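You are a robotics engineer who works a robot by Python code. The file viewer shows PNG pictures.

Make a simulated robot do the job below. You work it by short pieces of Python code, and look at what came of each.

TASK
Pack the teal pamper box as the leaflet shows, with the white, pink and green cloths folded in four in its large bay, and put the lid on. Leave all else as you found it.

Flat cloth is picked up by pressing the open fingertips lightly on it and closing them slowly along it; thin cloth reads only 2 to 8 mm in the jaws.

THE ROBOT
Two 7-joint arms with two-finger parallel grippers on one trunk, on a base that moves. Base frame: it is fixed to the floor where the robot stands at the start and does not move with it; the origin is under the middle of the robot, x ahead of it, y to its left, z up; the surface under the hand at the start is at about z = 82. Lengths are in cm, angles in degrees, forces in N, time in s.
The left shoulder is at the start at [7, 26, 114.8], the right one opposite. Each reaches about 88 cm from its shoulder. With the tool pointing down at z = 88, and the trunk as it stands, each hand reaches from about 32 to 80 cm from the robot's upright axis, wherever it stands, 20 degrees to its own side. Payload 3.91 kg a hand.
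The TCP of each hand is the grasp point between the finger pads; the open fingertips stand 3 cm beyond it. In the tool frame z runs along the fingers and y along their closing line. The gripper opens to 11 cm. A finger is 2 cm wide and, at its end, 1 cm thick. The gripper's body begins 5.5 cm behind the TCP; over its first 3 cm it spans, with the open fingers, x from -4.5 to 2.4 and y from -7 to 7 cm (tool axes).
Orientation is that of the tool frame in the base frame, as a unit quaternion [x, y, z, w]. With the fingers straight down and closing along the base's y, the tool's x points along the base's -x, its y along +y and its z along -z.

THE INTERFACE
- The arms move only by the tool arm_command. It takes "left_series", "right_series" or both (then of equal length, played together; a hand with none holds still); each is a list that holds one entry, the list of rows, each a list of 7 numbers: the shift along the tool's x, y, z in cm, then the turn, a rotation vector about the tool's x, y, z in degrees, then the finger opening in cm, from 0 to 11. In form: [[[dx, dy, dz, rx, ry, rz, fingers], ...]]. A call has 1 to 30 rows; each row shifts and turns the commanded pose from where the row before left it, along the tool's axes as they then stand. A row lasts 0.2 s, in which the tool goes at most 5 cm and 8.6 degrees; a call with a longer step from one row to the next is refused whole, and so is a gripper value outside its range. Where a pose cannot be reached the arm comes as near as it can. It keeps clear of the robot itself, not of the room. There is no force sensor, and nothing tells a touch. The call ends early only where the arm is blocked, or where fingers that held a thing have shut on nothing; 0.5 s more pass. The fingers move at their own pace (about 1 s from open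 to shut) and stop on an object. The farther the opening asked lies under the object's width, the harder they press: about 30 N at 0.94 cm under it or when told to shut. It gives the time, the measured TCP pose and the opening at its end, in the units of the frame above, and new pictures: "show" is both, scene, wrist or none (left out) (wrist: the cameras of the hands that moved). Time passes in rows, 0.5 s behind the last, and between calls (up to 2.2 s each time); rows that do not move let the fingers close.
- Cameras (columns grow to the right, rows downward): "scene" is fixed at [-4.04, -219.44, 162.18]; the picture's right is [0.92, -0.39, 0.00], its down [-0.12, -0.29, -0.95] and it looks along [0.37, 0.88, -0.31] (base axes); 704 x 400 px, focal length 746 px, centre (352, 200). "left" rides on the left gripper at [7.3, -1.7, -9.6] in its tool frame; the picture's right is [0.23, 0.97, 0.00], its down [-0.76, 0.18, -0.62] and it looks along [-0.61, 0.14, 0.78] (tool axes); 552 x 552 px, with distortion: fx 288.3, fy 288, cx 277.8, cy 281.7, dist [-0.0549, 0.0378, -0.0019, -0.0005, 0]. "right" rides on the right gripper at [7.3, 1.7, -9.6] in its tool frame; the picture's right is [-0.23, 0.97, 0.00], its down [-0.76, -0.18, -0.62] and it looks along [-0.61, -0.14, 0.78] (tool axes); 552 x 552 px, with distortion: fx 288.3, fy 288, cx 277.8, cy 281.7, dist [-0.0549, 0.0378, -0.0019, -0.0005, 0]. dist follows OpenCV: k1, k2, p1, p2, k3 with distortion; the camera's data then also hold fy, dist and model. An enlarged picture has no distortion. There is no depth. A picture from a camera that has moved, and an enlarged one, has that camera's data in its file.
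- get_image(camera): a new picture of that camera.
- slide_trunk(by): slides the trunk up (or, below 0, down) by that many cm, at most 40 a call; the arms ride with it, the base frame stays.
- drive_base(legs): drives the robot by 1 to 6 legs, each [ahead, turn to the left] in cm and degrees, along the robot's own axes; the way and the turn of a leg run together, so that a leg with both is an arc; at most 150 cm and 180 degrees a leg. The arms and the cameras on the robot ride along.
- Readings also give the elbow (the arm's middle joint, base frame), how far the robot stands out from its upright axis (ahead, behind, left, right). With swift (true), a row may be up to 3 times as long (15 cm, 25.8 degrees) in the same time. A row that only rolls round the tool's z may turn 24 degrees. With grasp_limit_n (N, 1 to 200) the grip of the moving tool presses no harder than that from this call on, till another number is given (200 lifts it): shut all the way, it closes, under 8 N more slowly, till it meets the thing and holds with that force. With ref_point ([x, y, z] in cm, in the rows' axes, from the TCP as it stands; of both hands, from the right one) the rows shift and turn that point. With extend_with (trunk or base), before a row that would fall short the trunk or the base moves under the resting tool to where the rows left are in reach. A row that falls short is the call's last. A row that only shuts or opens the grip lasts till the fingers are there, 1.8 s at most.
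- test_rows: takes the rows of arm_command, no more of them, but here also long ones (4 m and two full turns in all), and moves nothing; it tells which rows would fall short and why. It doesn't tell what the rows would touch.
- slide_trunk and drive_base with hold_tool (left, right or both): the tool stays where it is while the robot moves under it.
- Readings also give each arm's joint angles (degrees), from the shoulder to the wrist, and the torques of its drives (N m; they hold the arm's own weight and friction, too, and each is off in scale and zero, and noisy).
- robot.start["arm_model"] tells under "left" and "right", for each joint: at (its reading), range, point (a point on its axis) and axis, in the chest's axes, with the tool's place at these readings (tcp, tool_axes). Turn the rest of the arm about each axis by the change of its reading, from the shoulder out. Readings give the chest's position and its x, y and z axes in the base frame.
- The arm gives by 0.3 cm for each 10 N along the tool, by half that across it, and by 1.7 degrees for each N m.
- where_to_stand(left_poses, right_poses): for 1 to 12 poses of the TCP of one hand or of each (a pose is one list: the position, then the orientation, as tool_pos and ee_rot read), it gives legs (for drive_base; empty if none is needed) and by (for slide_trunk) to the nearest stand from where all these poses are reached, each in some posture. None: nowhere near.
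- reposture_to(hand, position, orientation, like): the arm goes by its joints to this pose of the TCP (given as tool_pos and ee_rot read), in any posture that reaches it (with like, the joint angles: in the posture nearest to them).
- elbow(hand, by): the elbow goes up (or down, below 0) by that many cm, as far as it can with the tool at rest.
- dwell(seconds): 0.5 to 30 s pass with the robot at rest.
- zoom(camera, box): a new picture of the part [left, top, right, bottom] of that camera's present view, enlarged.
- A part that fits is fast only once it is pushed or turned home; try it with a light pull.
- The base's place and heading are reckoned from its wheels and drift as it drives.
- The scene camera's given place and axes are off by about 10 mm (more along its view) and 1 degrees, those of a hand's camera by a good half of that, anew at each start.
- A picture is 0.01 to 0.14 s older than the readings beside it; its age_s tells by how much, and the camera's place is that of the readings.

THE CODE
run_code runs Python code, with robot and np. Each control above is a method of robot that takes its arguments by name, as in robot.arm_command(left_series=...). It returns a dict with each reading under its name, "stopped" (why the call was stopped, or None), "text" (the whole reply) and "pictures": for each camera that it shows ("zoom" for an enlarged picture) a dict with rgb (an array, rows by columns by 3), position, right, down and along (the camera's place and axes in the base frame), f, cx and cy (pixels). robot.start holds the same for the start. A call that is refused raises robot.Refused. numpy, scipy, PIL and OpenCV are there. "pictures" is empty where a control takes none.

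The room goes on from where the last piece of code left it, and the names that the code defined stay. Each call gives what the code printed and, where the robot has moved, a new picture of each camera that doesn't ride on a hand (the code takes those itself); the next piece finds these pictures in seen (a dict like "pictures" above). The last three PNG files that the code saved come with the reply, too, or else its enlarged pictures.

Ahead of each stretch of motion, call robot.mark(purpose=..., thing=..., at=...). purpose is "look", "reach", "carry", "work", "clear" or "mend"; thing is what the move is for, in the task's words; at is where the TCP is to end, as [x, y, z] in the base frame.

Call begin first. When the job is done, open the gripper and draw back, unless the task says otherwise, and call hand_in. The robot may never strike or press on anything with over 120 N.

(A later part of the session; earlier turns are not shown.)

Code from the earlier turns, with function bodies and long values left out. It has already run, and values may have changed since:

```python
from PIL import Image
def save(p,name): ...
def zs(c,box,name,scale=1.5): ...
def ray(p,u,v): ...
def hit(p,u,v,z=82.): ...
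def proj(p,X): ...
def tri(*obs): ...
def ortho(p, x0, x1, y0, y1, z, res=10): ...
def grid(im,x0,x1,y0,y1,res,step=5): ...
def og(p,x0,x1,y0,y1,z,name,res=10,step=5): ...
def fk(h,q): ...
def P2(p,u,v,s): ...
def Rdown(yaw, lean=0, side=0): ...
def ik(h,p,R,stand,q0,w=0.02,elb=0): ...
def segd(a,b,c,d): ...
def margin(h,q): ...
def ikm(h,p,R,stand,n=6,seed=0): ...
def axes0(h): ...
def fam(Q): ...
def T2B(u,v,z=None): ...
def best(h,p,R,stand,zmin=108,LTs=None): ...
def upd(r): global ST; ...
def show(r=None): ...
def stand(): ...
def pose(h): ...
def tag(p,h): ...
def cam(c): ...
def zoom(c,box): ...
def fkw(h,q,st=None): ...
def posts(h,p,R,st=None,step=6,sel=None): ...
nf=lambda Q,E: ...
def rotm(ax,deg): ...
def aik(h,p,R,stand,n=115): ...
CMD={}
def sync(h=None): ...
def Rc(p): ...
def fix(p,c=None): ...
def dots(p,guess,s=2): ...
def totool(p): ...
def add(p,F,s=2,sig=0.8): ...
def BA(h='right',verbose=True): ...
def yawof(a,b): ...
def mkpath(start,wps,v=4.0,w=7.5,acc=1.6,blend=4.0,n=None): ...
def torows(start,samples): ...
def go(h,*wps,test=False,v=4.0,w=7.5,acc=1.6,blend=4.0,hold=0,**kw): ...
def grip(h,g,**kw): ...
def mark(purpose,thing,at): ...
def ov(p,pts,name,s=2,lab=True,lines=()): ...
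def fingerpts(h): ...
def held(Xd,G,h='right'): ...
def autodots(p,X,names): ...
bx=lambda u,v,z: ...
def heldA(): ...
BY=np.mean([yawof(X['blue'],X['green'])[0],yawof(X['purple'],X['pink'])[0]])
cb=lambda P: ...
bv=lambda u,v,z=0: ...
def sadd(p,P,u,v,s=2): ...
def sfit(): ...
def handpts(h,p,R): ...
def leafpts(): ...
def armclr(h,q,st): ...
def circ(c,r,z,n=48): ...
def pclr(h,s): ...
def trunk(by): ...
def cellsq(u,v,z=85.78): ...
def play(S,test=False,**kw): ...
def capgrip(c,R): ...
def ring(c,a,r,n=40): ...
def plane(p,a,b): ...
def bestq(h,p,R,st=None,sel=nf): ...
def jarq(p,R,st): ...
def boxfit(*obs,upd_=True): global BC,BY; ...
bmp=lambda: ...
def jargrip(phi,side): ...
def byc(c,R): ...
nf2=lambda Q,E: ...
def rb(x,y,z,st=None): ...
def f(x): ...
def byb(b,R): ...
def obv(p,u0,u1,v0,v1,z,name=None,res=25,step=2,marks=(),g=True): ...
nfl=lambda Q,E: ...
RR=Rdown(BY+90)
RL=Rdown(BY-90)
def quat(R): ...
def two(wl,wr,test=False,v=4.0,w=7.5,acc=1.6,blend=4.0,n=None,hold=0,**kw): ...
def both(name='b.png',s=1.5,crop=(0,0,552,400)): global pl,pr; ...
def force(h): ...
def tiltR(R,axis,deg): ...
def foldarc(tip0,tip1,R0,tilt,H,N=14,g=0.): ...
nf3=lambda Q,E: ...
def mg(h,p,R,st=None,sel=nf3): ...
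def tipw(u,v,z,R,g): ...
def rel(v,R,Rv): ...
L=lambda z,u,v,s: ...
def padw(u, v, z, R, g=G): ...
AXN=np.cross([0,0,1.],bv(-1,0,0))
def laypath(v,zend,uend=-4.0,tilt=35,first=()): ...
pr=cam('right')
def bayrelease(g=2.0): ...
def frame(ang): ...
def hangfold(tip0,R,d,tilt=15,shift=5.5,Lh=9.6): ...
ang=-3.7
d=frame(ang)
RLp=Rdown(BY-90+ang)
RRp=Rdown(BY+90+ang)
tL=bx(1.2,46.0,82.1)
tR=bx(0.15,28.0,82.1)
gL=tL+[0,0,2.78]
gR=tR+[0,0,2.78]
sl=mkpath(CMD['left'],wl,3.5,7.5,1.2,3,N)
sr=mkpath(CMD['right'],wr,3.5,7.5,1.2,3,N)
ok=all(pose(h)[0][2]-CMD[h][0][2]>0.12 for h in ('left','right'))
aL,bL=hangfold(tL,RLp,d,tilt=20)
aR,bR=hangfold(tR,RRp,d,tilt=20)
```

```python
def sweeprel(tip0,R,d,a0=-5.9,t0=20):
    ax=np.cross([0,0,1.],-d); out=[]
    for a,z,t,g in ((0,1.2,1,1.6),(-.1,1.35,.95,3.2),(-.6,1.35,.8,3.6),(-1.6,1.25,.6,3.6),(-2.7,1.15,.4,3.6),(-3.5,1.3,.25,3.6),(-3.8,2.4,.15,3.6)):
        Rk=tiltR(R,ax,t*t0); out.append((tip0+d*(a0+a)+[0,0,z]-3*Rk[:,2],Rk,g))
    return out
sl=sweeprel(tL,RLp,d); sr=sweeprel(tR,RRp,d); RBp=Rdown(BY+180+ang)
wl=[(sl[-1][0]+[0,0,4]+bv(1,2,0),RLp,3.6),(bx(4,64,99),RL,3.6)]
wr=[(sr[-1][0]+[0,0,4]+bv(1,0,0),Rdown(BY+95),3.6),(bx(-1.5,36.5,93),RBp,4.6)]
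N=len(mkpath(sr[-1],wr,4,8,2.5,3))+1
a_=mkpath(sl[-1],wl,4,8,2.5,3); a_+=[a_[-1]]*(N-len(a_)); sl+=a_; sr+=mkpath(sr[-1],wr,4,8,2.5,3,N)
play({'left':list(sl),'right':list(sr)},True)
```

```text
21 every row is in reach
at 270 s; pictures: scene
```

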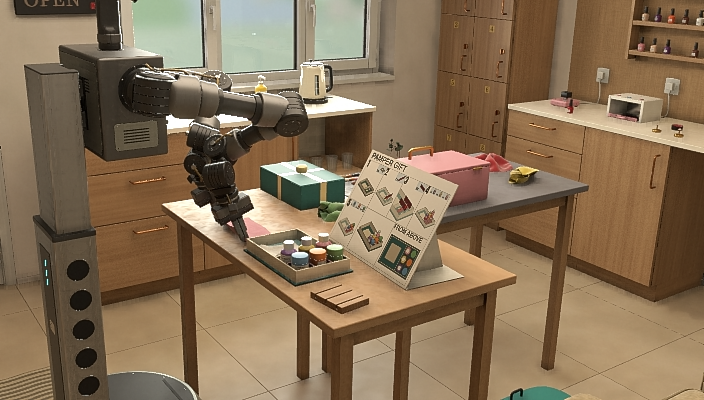

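```python
mark('clear','pink cloth',sr[-1][0])
play({'left':list(sl),'right':list(sr)})
both()
obv(pr,-12,8,22,52,82.2,'a.png',35)
zc=zs('scene',[195,200,285,251],'c.png',1.5)
```

```text
left rows 21 at [47.05 22.61 99.02] err [0.06 0.1  0.02] rot [-0.14 -0.18  0.21] gap 3.59 q [100.7, 19.1, -114.3, 115.9, -66.9, 0.2, 93.6] trunk 129.25
right rows 21 at [48.29 -5.55 92.86] err [-0.02 -0.05 -0.14] rot [-0.13  0.22  0.13] gap 4.46 q [91.9, 16.2, -116.7, 122.8, -66.7, -12.0, 18.5] trunk 129.25
["left joints allow a turn about the tool's z of: [270.0, -80.0]", "right joints allow a turn about the tool's z of: [150.0, -190.0]"]
at 275 s; pictures: scene, b.png, a.png, c.png
```

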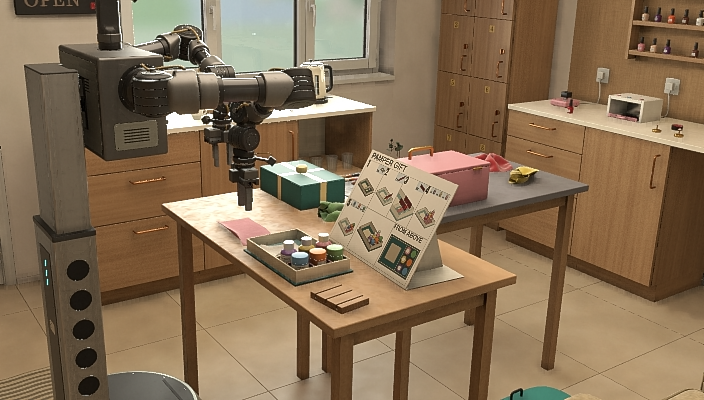

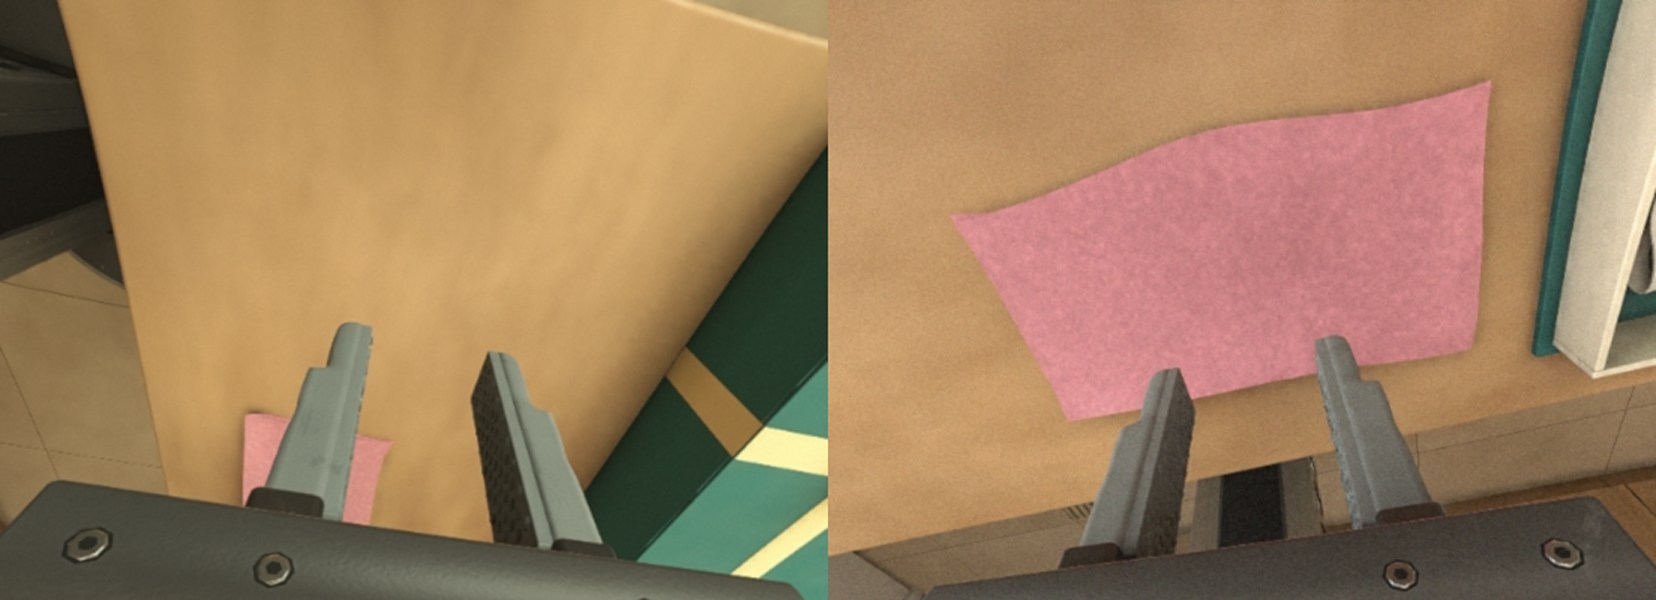

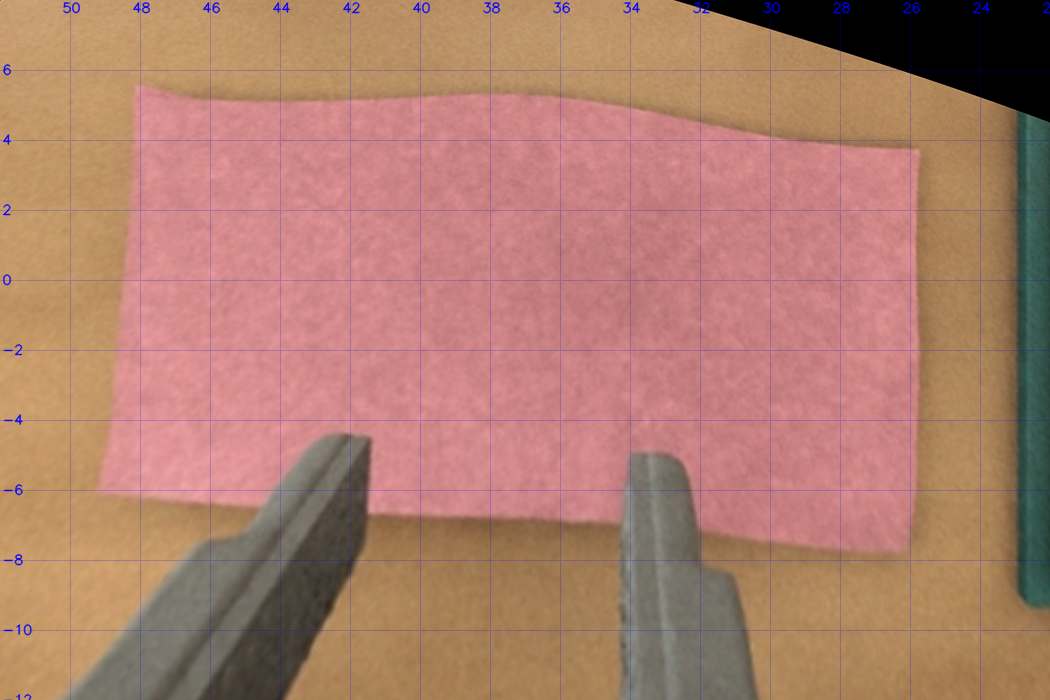

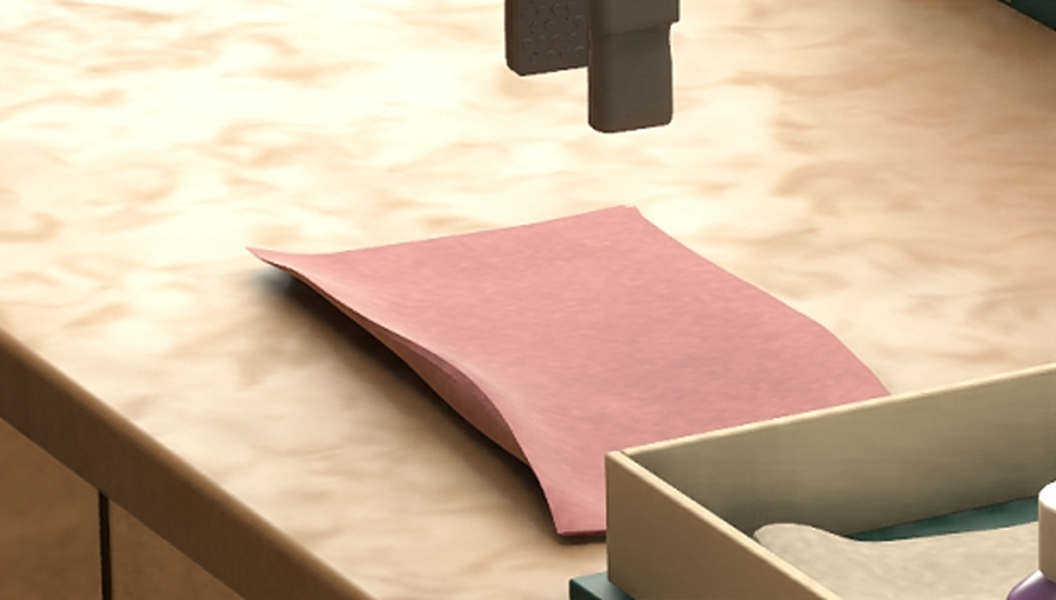

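```python
def midpinch(g0,R,thing,op=4.6):
    sr=mkpath(CMD['right'],[(g0+[0,0,3],R,op),(g0+[0,0,.7],R,op)],2.5,7.5,1.1,1.5)+[(g0+[0,0,.35],R,op),(g0+[0,0,.1],R,op),(g0-[0,0,.1],R,op)]
    play({'right':list(sr)},True)
    mark('reach',thing,g0); play({'right':list(sr)})
    if pose('right')[0][2]-CMD['right'][0][2]>0.12 and np.linalg.norm((pose('right')[0]-g0)[:2])<0.4:
        mark('work',thing,g0)
        play({'right':[(g0-[0,0,.05],R,g) for g in list(np.linspace(op,0,10)[1:])+[0]]})
sync('right')
g0=bx(-1.3,37.25,85.0)
midpinch(g0,RBp,'pink cloth')
pr=cam('right'); Image.fromarray(pr['rgb']).resize((1104,1104),Image.LANCZOS).crop((0,0,1104,800)).save('b.png')
zc=zs('scene',[195,200,285,251],'c.png',1.5)
```

```text
8 every row is in reach
right rows 8 at [48.31 -4.64 85.15] err [-0.01  0.09  0.25] rot [ 0.16 -0.45  0.13] gap 4.46 q [82.9, 13.9, -121.1, 112.9, -61.8, -19.1, 11.1] trunk 129.08
["right joints allow a turn about the tool's z of: [160.0, -190.0]"]
right rows 10 at [48.3  -4.7  85.16] err [-0.02  0.03  0.21] rot [ 0.04 -0.46 -0.1 ] gap 0.27 q [82.9, 13.9, -121.0, 113.0, -61.9, -19.1, 11.4] trunk 129.07
["right joints allow a turn about the tool's z of: [160.0, -190.0]"]
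at 281 s; pictures: scene, b.png, c.png
```

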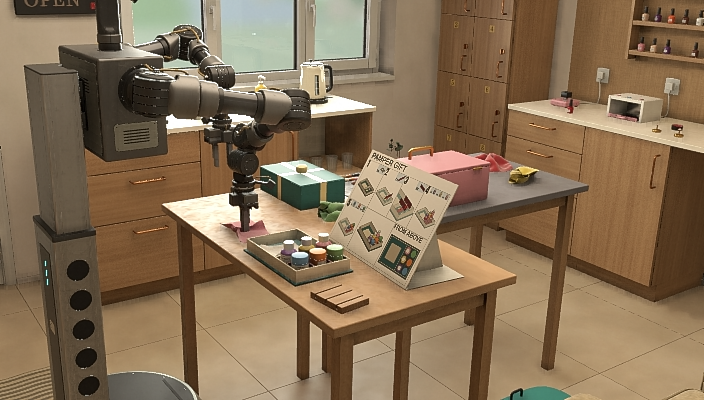

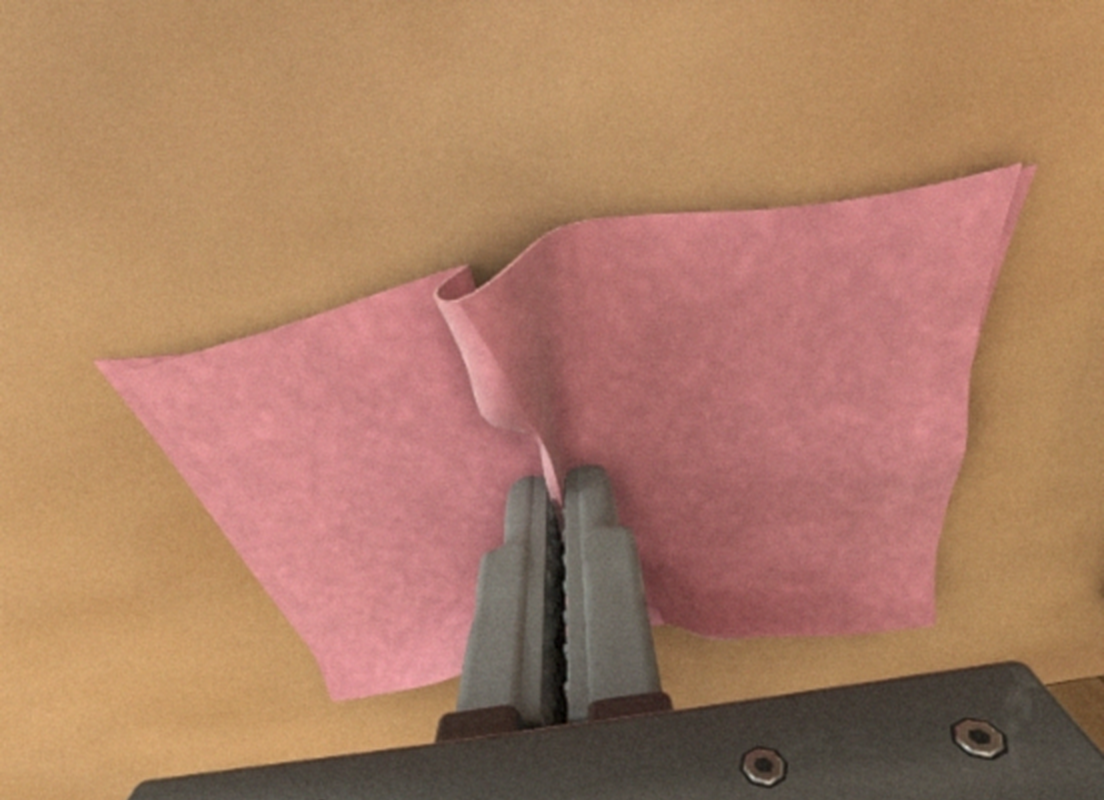

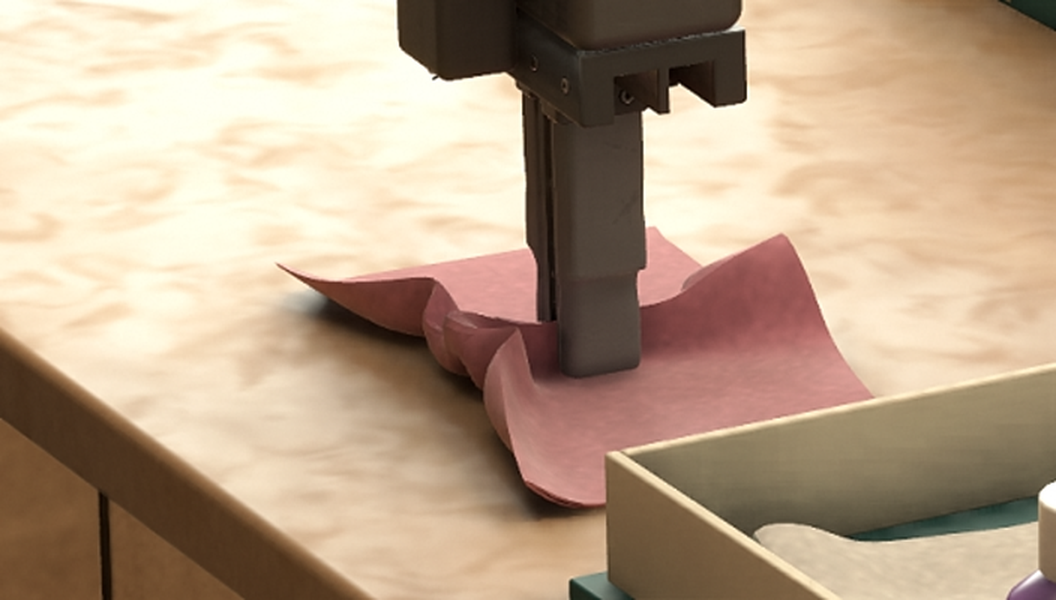

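```python
wps=[(g0+[0,0,8],RBp,0),(g0+[0,0,13]+bv(1.5,-.5,0),Rdown(BY+168),0),tipw(12.5,25,96.2,Rdown(BY+103),0),tipw(13,14.2,93.6,RR,0)]
go('right',*wps,test=True,v=2.3,acc=0.8,blend=2.5)
mark('carry','pink cloth',tipw(-4,14,84.5,RR,0)[0])
go('right',*wps,v=2.3,acc=0.8,blend=2.5)
pr=cam('right'); Image.fromarray(pr['rgb']).resize((1104,1104),Image.LANCZOS).crop((0,0,1104,800)).save('b.png')
zc=zs('scene',[255,195,365,265],'c.png',1.5)
```

```text
22 every row is in reach
right rows 22 at [ 67.7  -23.7   96.63] err [-0.08 -0.07  0.03] rot [ 0.27 -0.21 -0.37] gap 0.27 q [97.4, 44.7, -115.6, 97.0, -68.8, 2.7, 53.2] trunk 129.07
["right joints allow a turn about the tool's z of: [120.0, -230.0]"]
at 286 s; pictures: scene, b.png, c.png
```

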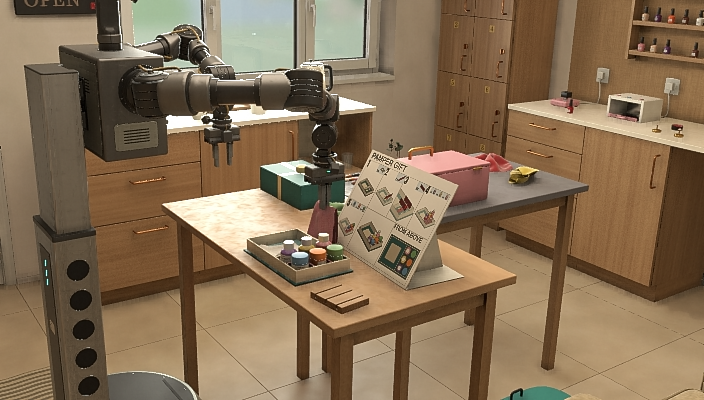

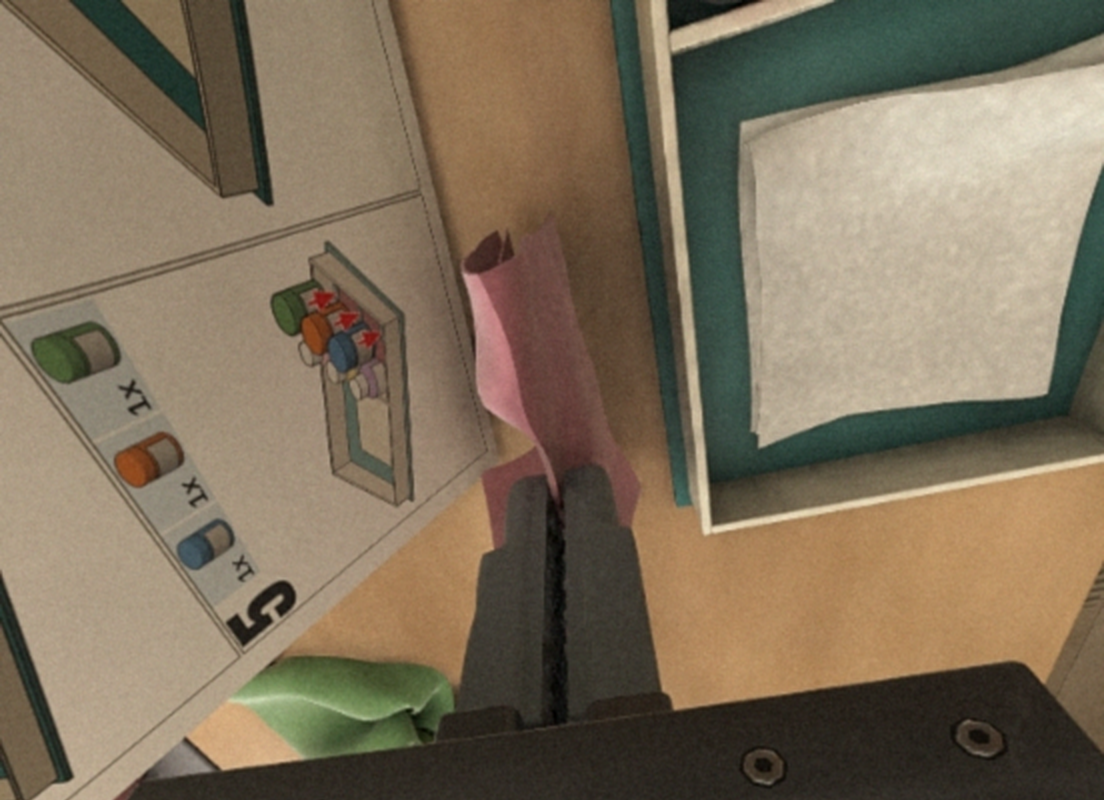

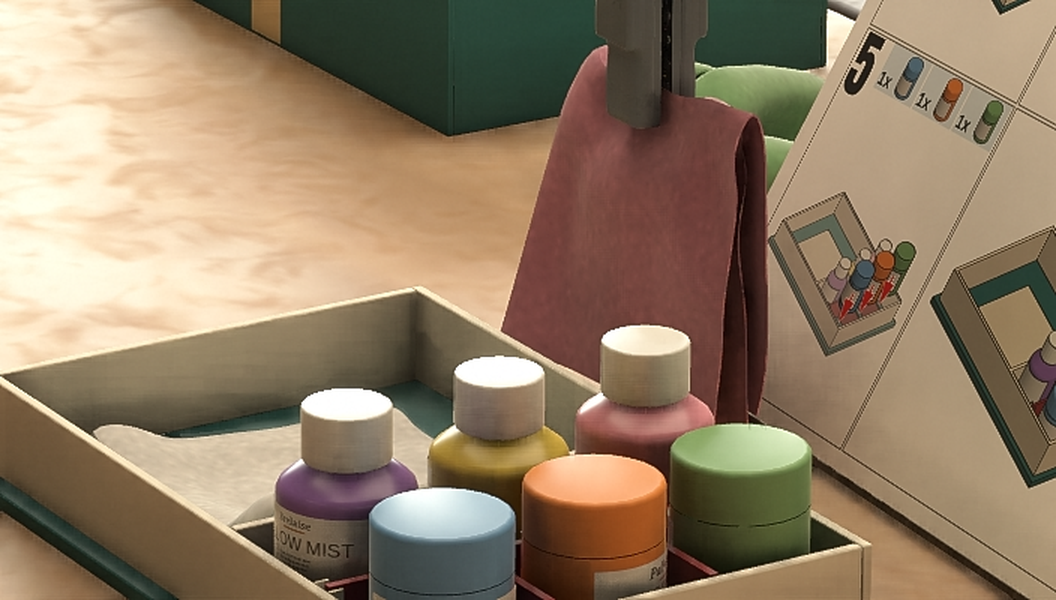

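```python
w1,w2=laypath(14.2,84.5,-3.8,32)
wps=w1[2:]+w2
go('right',*wps,test=True,v=2.0,acc=0.8,blend=2.5)
mark('carry','pink cloth',wps[-1][0])
go('right',*wps,v=2.0,acc=0.8,blend=2.5)
pr=cam('right'); Image.fromarray(pr['rgb']).resize((1104,1104),Image.LANCZOS).crop((0,0,1104,800)).save('b.png')
zc=zs('scene',[235,210,345,275],'c.png',1.5)
```

```text
13 every row is in reach
right rows 13 at [ 49.83 -28.09  87.  ] err [-0.1  -0.01 -0.04] rot [ 0.2  -0.15 -0.19] gap 0.27 q [50.5, 72.1, -111.8, 135.6, 5.2, -63.2, 3.2] trunk 129.09
["right joints allow a turn about the tool's z of: [170.0, -170.0]"]
at 290 s; pictures: scene, b.png, c.png
```

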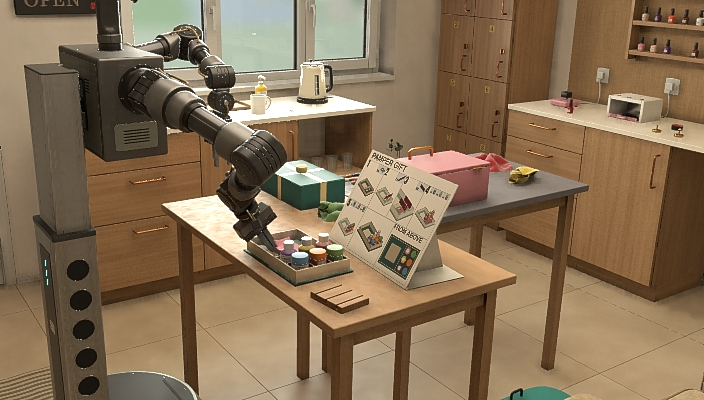

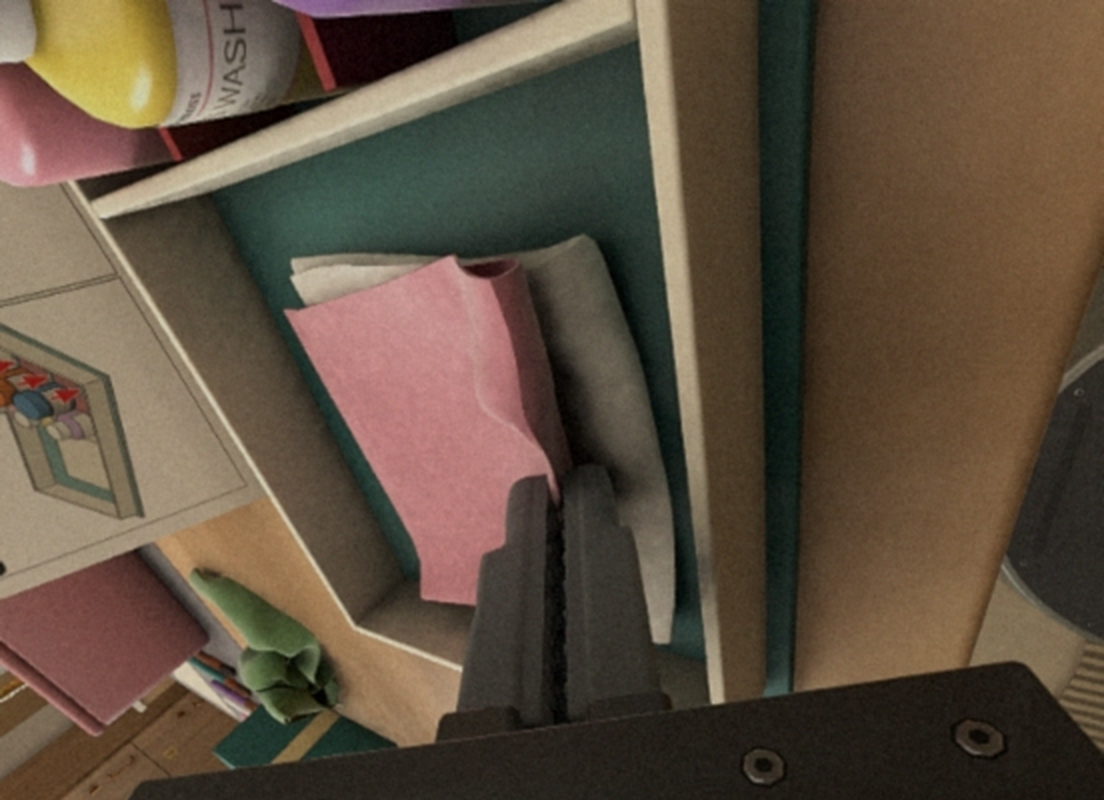

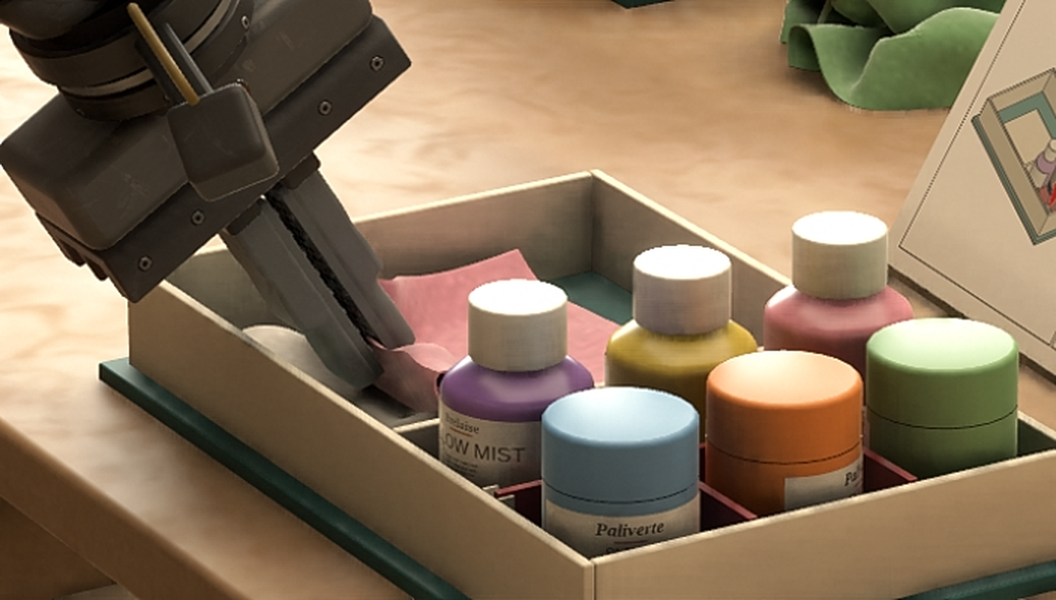

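```python
p,R,_=CMD['right']; y=R[:,1]*np.sign(R[2,1]); z=R[:,2]; p=p+bv(-.5,-.3,-.1)
sr=[(p,R,0),(p+y*.3,R,1.2),(p+y*.6,R,2.0),(p+y*.65,R,2.0),(p+y*.65-z*1.0,R,2.0),(p+y*.7-z*2.6,R,2.0)]
sr+=mkpath(sr[-1],[(sr[-1][0]+[0,0,4],tiltR(RR,AXN,22),2.5),(bx(0,14,97),Rdown(BY+85),3.6)],3.5,7,2.0,2)
play({'right':list(sr)},True)
mark('clear','pink cloth',sr[-1][0])
play({'right':list(sr)})
pr=cam('right'); Image.fromarray(pr['rgb']).resize((1104,1104),Image.LANCZOS).crop((0,0,1104,800)).save('b.png')
zc=zs('scene',[235,210,345,275],'c.png',1.5)
```

```text
13 every row is in reach
right rows 13 at [ 55.04 -26.99  97.01] err [-0.17 -0.02  0.01] rot [ 0.27 -0.38 -0.25] gap 3.58 q [107.0, 53.2, -129.9, 127.4, -62.7, -7.5, 75.6] trunk 129.3
["right joints allow a turn about the tool's z of: [90.0, -240.0]"]
at 293 s; pictures: scene, b.png, c.png
```

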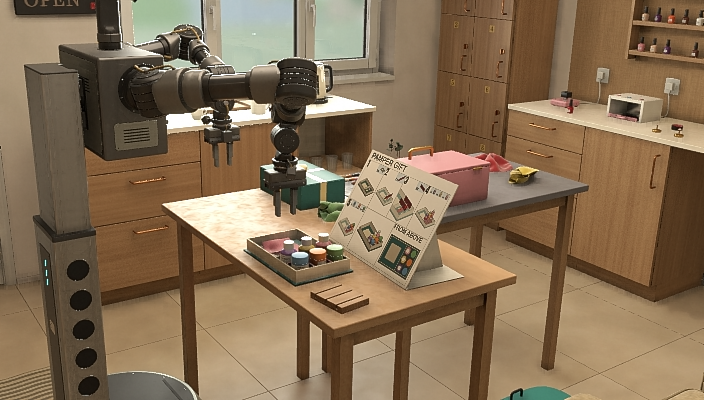

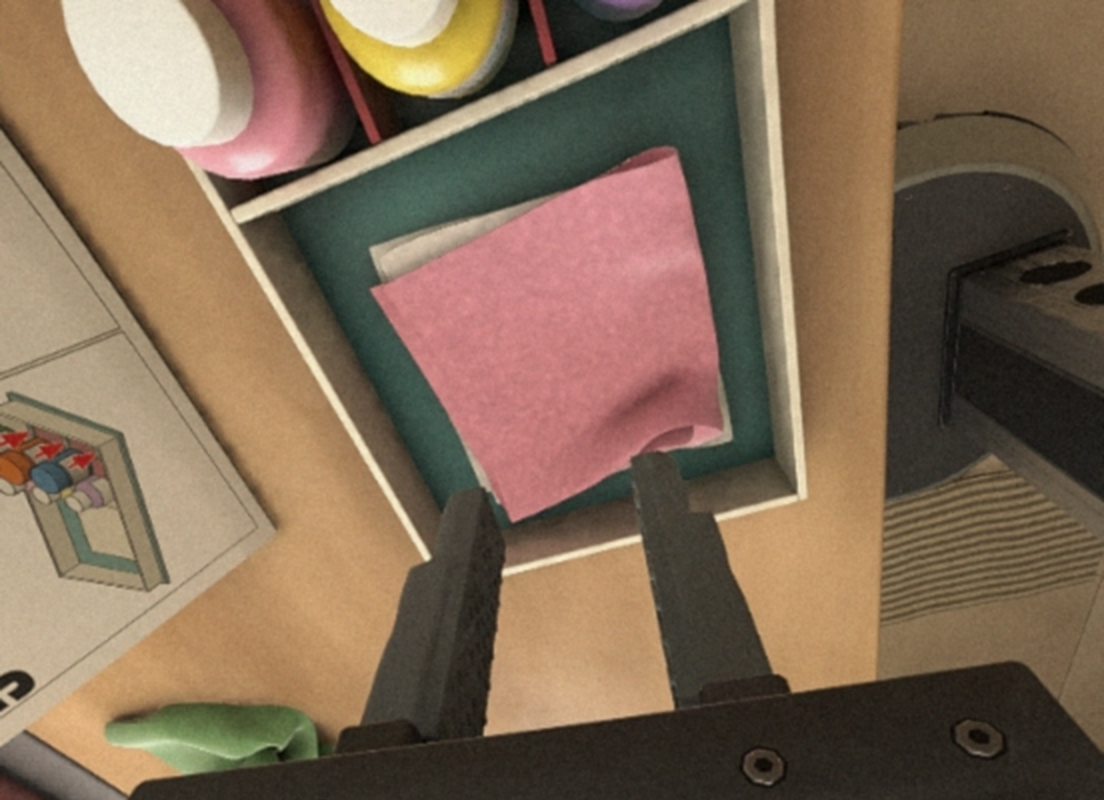

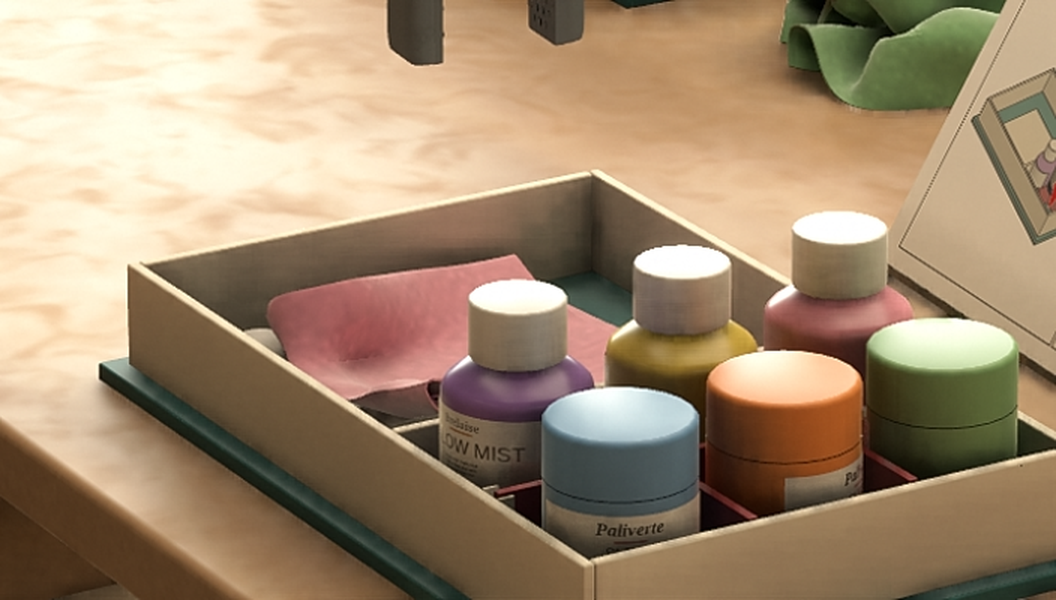

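```python
wl=[(bx(13,52,101),Rdown(BY-35,8),3.6)]; wr=[(bx(15,31,101),Rdown(BY+25,8),3.6)]
two(wl,wr,test=True)
print(pclr('right',mkpath(CMD['right'],wr)))
```

```text
11 every row is in reach
12.856036630819524
at 293 s; pictures: scene
```

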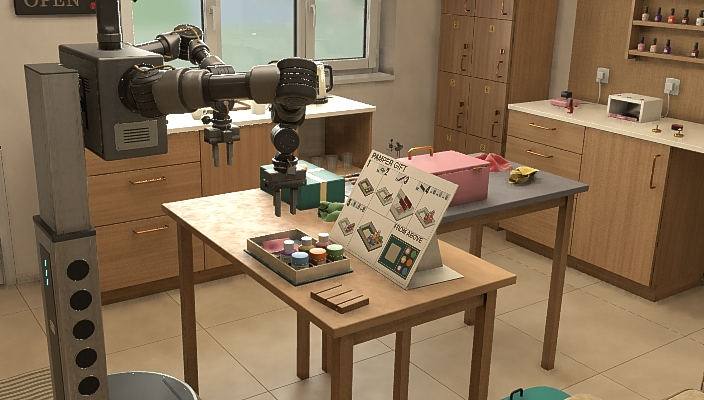

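```python
wl=[(bx(19,50,102),Rdown(BY-42,27),5.0)]; wr=[(bx(20,30,101),Rdown(BY+28,27),5.0)]
two(wl,wr,test=True)
print(pclr('right',mkpath(CMD['right'],wr)))
mark('reach','green cloth',wr[0][0])
two(wl,wr)
both(crop=(0,0,552,400))
```

```text
11 every row is in reach
10.30063644712963
left rows 11 at [ 65.05  12.69 102.07] err [0.12 0.13 0.07] rot [-0.21  0.01  0.1 ] gap 4.99 q [94.1, 10.9, -103.2, 90.4, -55.3, -12.0, 124.8] trunk 128.97
right rows 11 at [ 70.71  -6.68 101.15] err [-0.03 -0.08  0.15] rot [ 0.09 -0.09 -0.07] gap 4.88 q [96.6, 36.3, -109.3, 104.0, -52.7, -15.7, 127.7] trunk 128.97
["left joints allow a turn about the tool's z of: [320.0, -50.0]", "right joints allow a turn about the tool's z of: [50.0, -310.0]"]
at 296 s; pictures: scene, b.png
```

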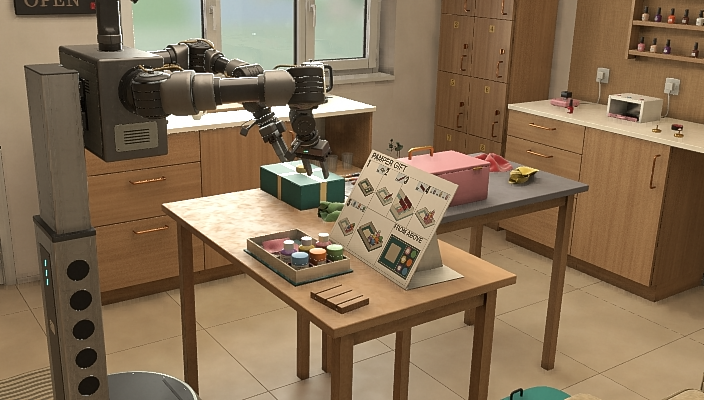

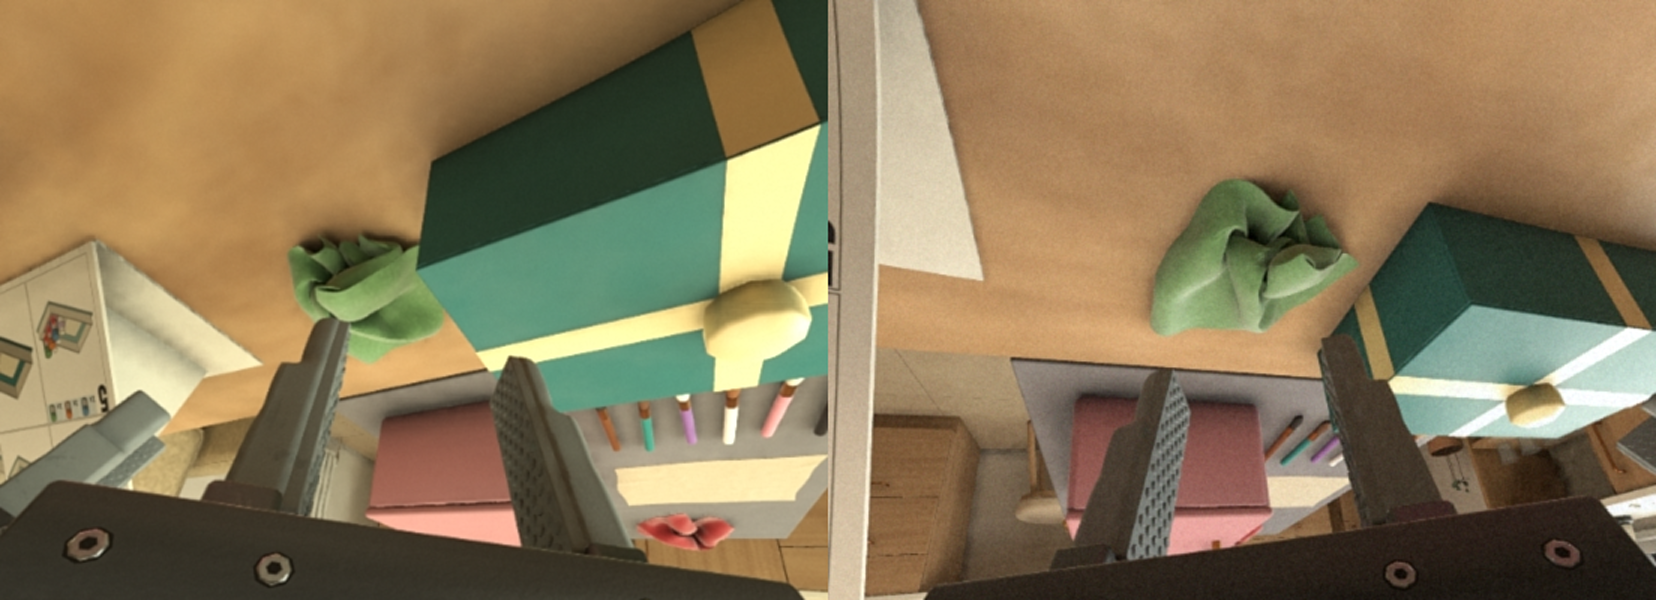

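```python
za=zs('left',[180,130,310,260],'a.png',2); zb=zs('right',[205,95,365,255],'b.png',2)
zc=zs('scene',[300,192,360,226],'c.png',1.5)
```

```text
at 296 s; pictures: a.png, b.png, c.png
```

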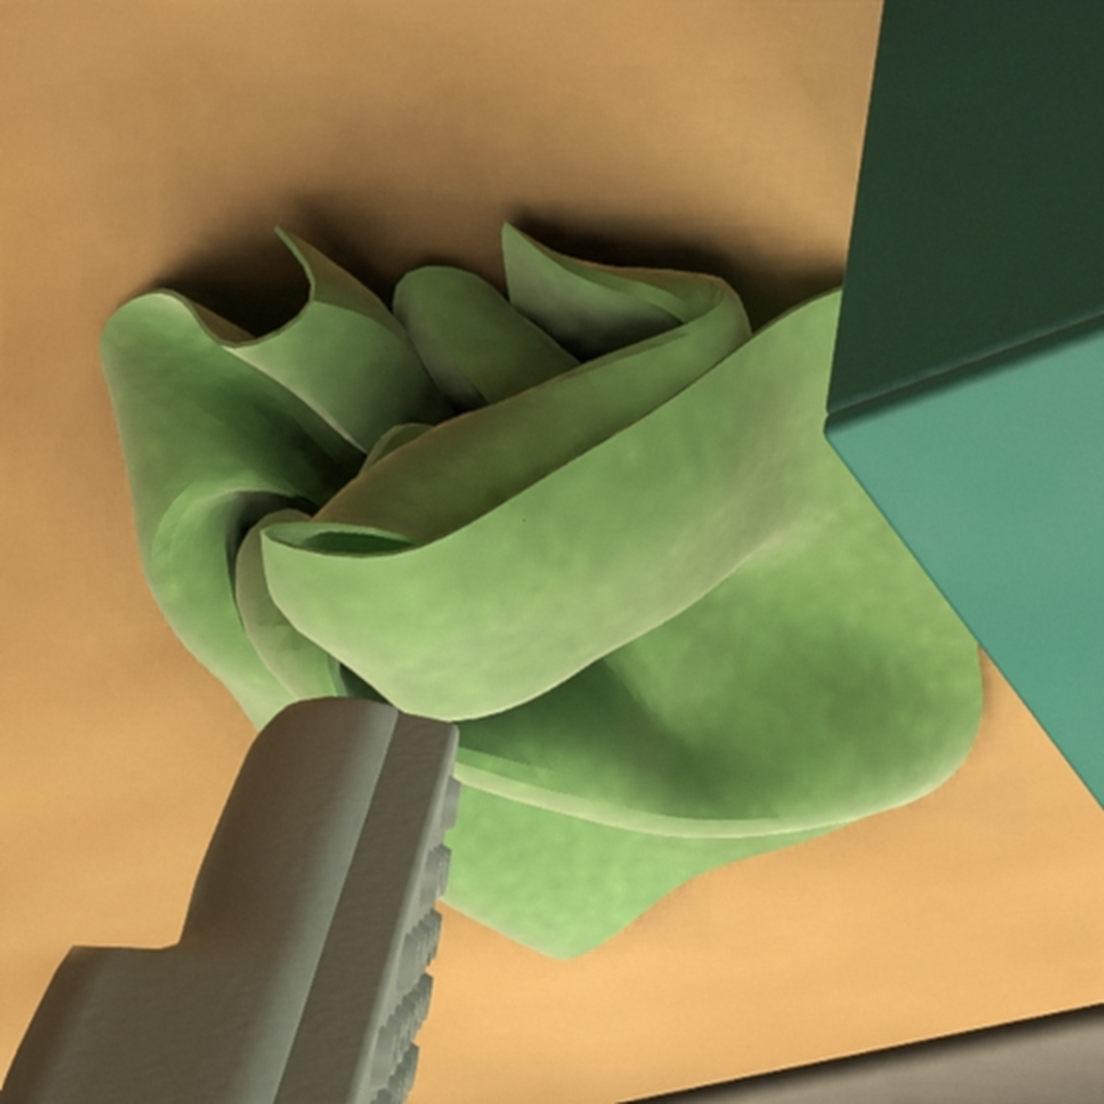

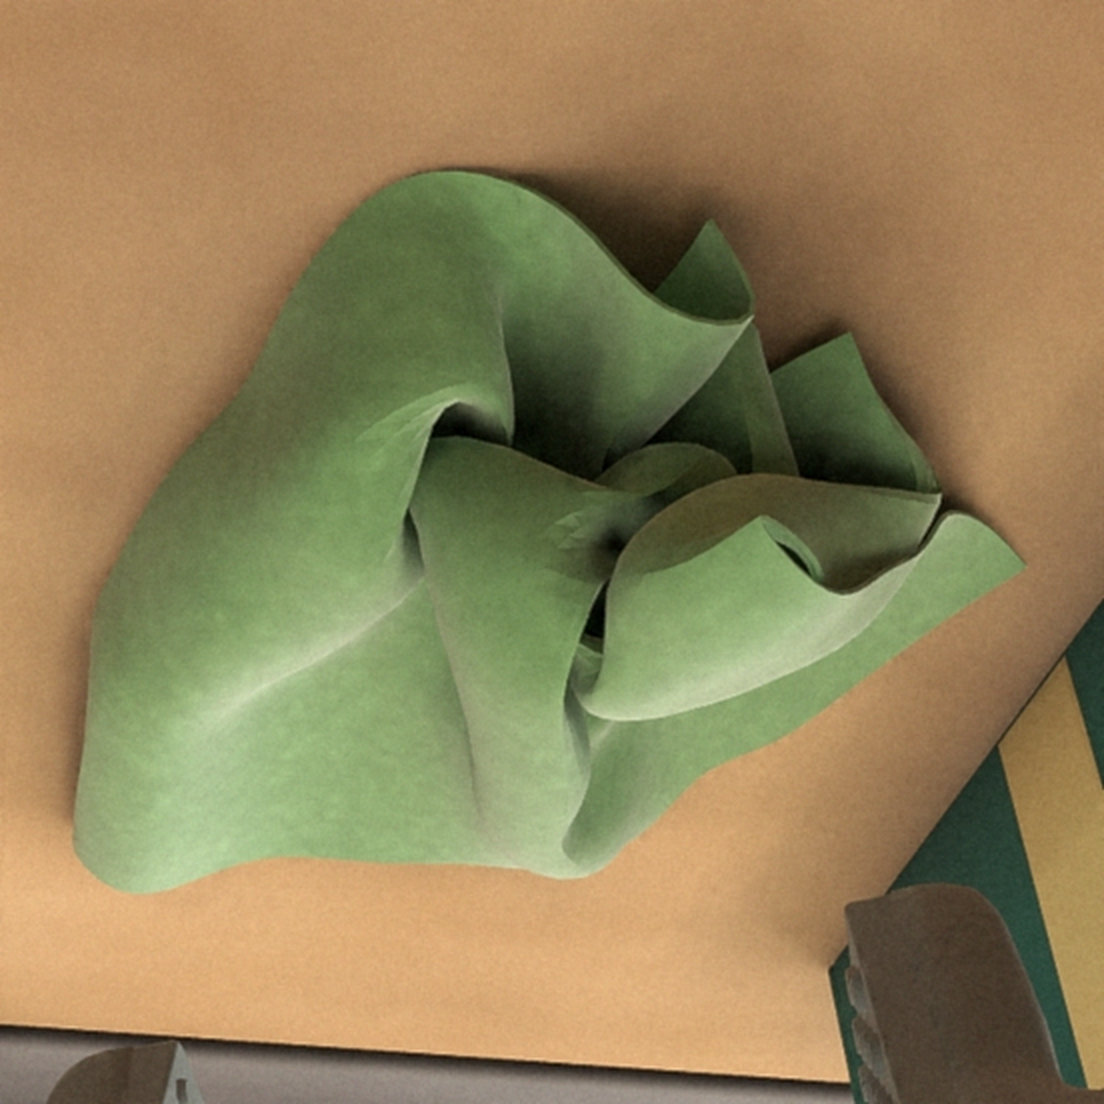

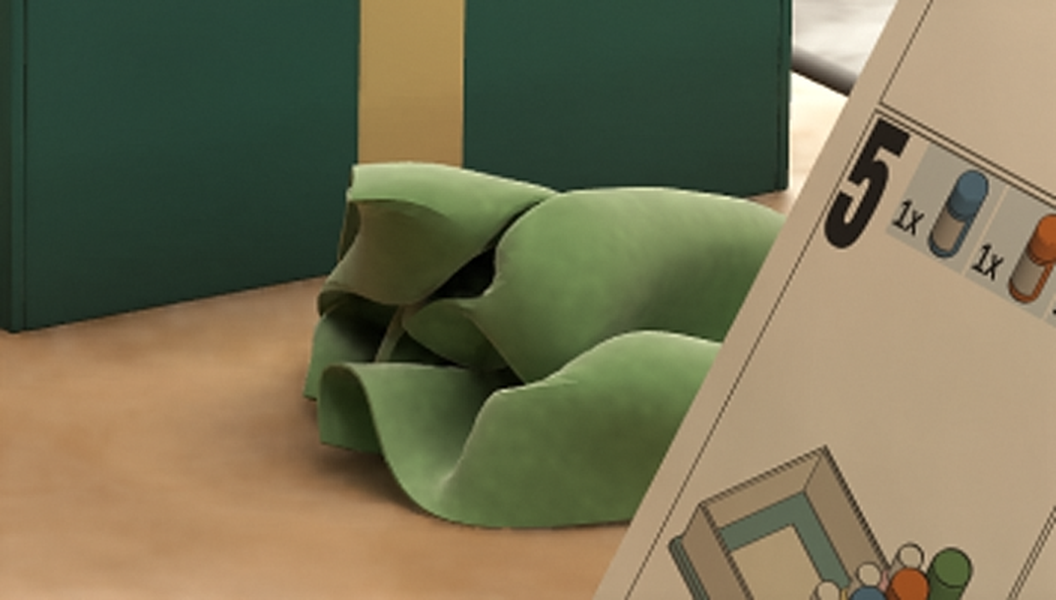

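```python
G={}
for nm,a,b in (('A',(278,228),(711,220)),('B',(505,223),(848,333)),('Btop',(727,280),(938,493)),('top',(262,533),(765,517)),('Aarch',(305,305),(753,305)),('dip',(160,290),(480,170))):
    X,e=tri(L(za,*a,2),L(zb,*b,2)); G[nm]=X; print(nm,cb(X).round(2),e)
print('C',cb(hit(*L(zb,1026,566,2),82.15)).round(2),'far',cb(hit(*L(zb,130,890,2),82.5)).round(2), 'lid corner',cb(hit(*L(zb,828,968,2),81.95)).round(2))
a=obv(za,20,44,26,48,83,None,30); b_=obv(zb,20,44,26,48,83,None,30)
Image.fromarray(np.hstack([a,b_])).save('a.png')
```

```text
A [24.51 35.85 82.63] [0.03, 0.03]
B [25.81 38.52 82.5 ] [0.04, 0.04]
Btop [27.62 40.87 82.99] [0.2, 0.2]
top [25.23 36.17 87.19] [0.02, 0.02]
Aarch [24.79 36.36 83.86] [0.02, 0.02]
dip [25.07 32.89 81.78] [0.01, 0.01]
C [29.68 43.74 82.15] far [40.34 30.03 82.5 ] lid corner [41.56 45.64 81.95]
at 296 s; pictures: a.png
```

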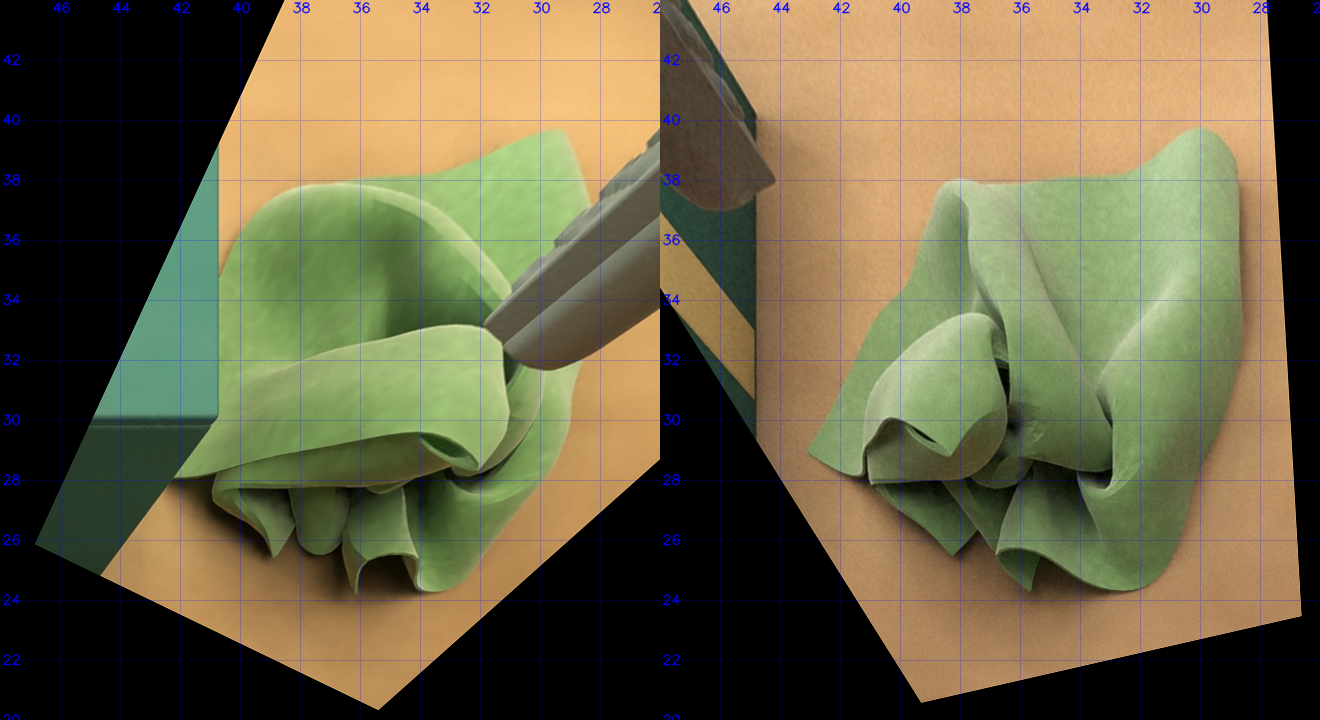

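```python
RA=Rdown(BY,30); print(mg('right',*tipw(25.5,35.1,82.8,RA,0)[:2]))
pre=tipw(23.6,35.1,86.0,RA,3.4); fin=tipw(25.5,35.1,82.85,RA,3.4)
wr=[tipw(20.5,34.5,91,Rdown(BY+5,30),3.4),pre]
wl=[(bx(8,60,103),Rdown(BY-60,20),3.6)]
sr=mkpath(CMD['right'],wr,3,7.5,1.2,3); sl=mkpath(CMD['left'],wl,3,7.5,1.2,3,len(sr))
print(pclr('right',sr+[fin]))
play({'left':list(sl),'right':sr+[fin]},True)
```

```text
31
10.490022811911379
9 every row is in reach
at 296 s; pictures: scene
```

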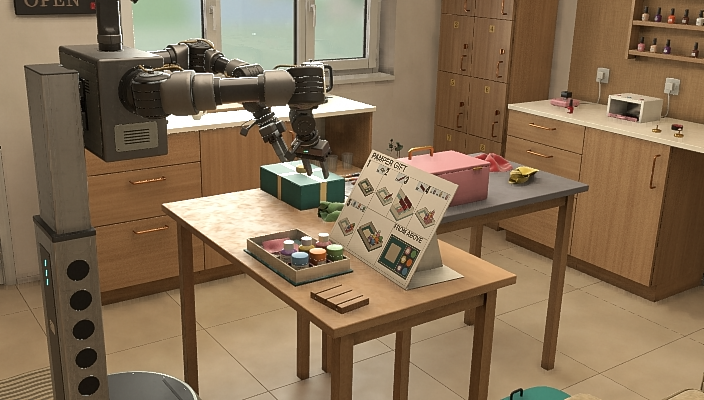

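```python
mark('reach','green cloth',fin[0])
play({'left':list(sl),'right':list(sr)})
zb=zs('right',[190,130,370,310],'b.png',2)
R_=fin[1]; tp=fin[0]+3*R_[:,2]
Ls=[[tp+R_@np.array([x,s*1.7,z]) for x,z in ((1,-2),(1,0),(-1,0),(-1,-2))] for s in (1,-1)]
ov(zb,{'A':G['A'],'B':G['B']},'b.png',2,lines=Ls)
```

```text
left rows 8 at [ 51.89  19.72 103.  ] err [0.05 0.12 0.  ] rot [-0.26  0.1   0.16] gap 3.48 q [99.0, 27.2, -105.8, 117.3, -58.1, -7.4, 117.2] trunk 129.1
right rows 8 at [71.53 -1.2  88.74] err [-0.01 -0.05  0.14] rot [-0.04 -0.26  0.01] gap 3.37 q [82.2, 19.1, -112.6, 87.6, -52.5, -34.3, 155.4] trunk 129.1
["left joints allow a turn about the tool's z of: [290.0, -50.0]", "right joints allow a turn about the tool's z of: [220.0, -340.0]"]
at 298 s; pictures: scene, b.png
```

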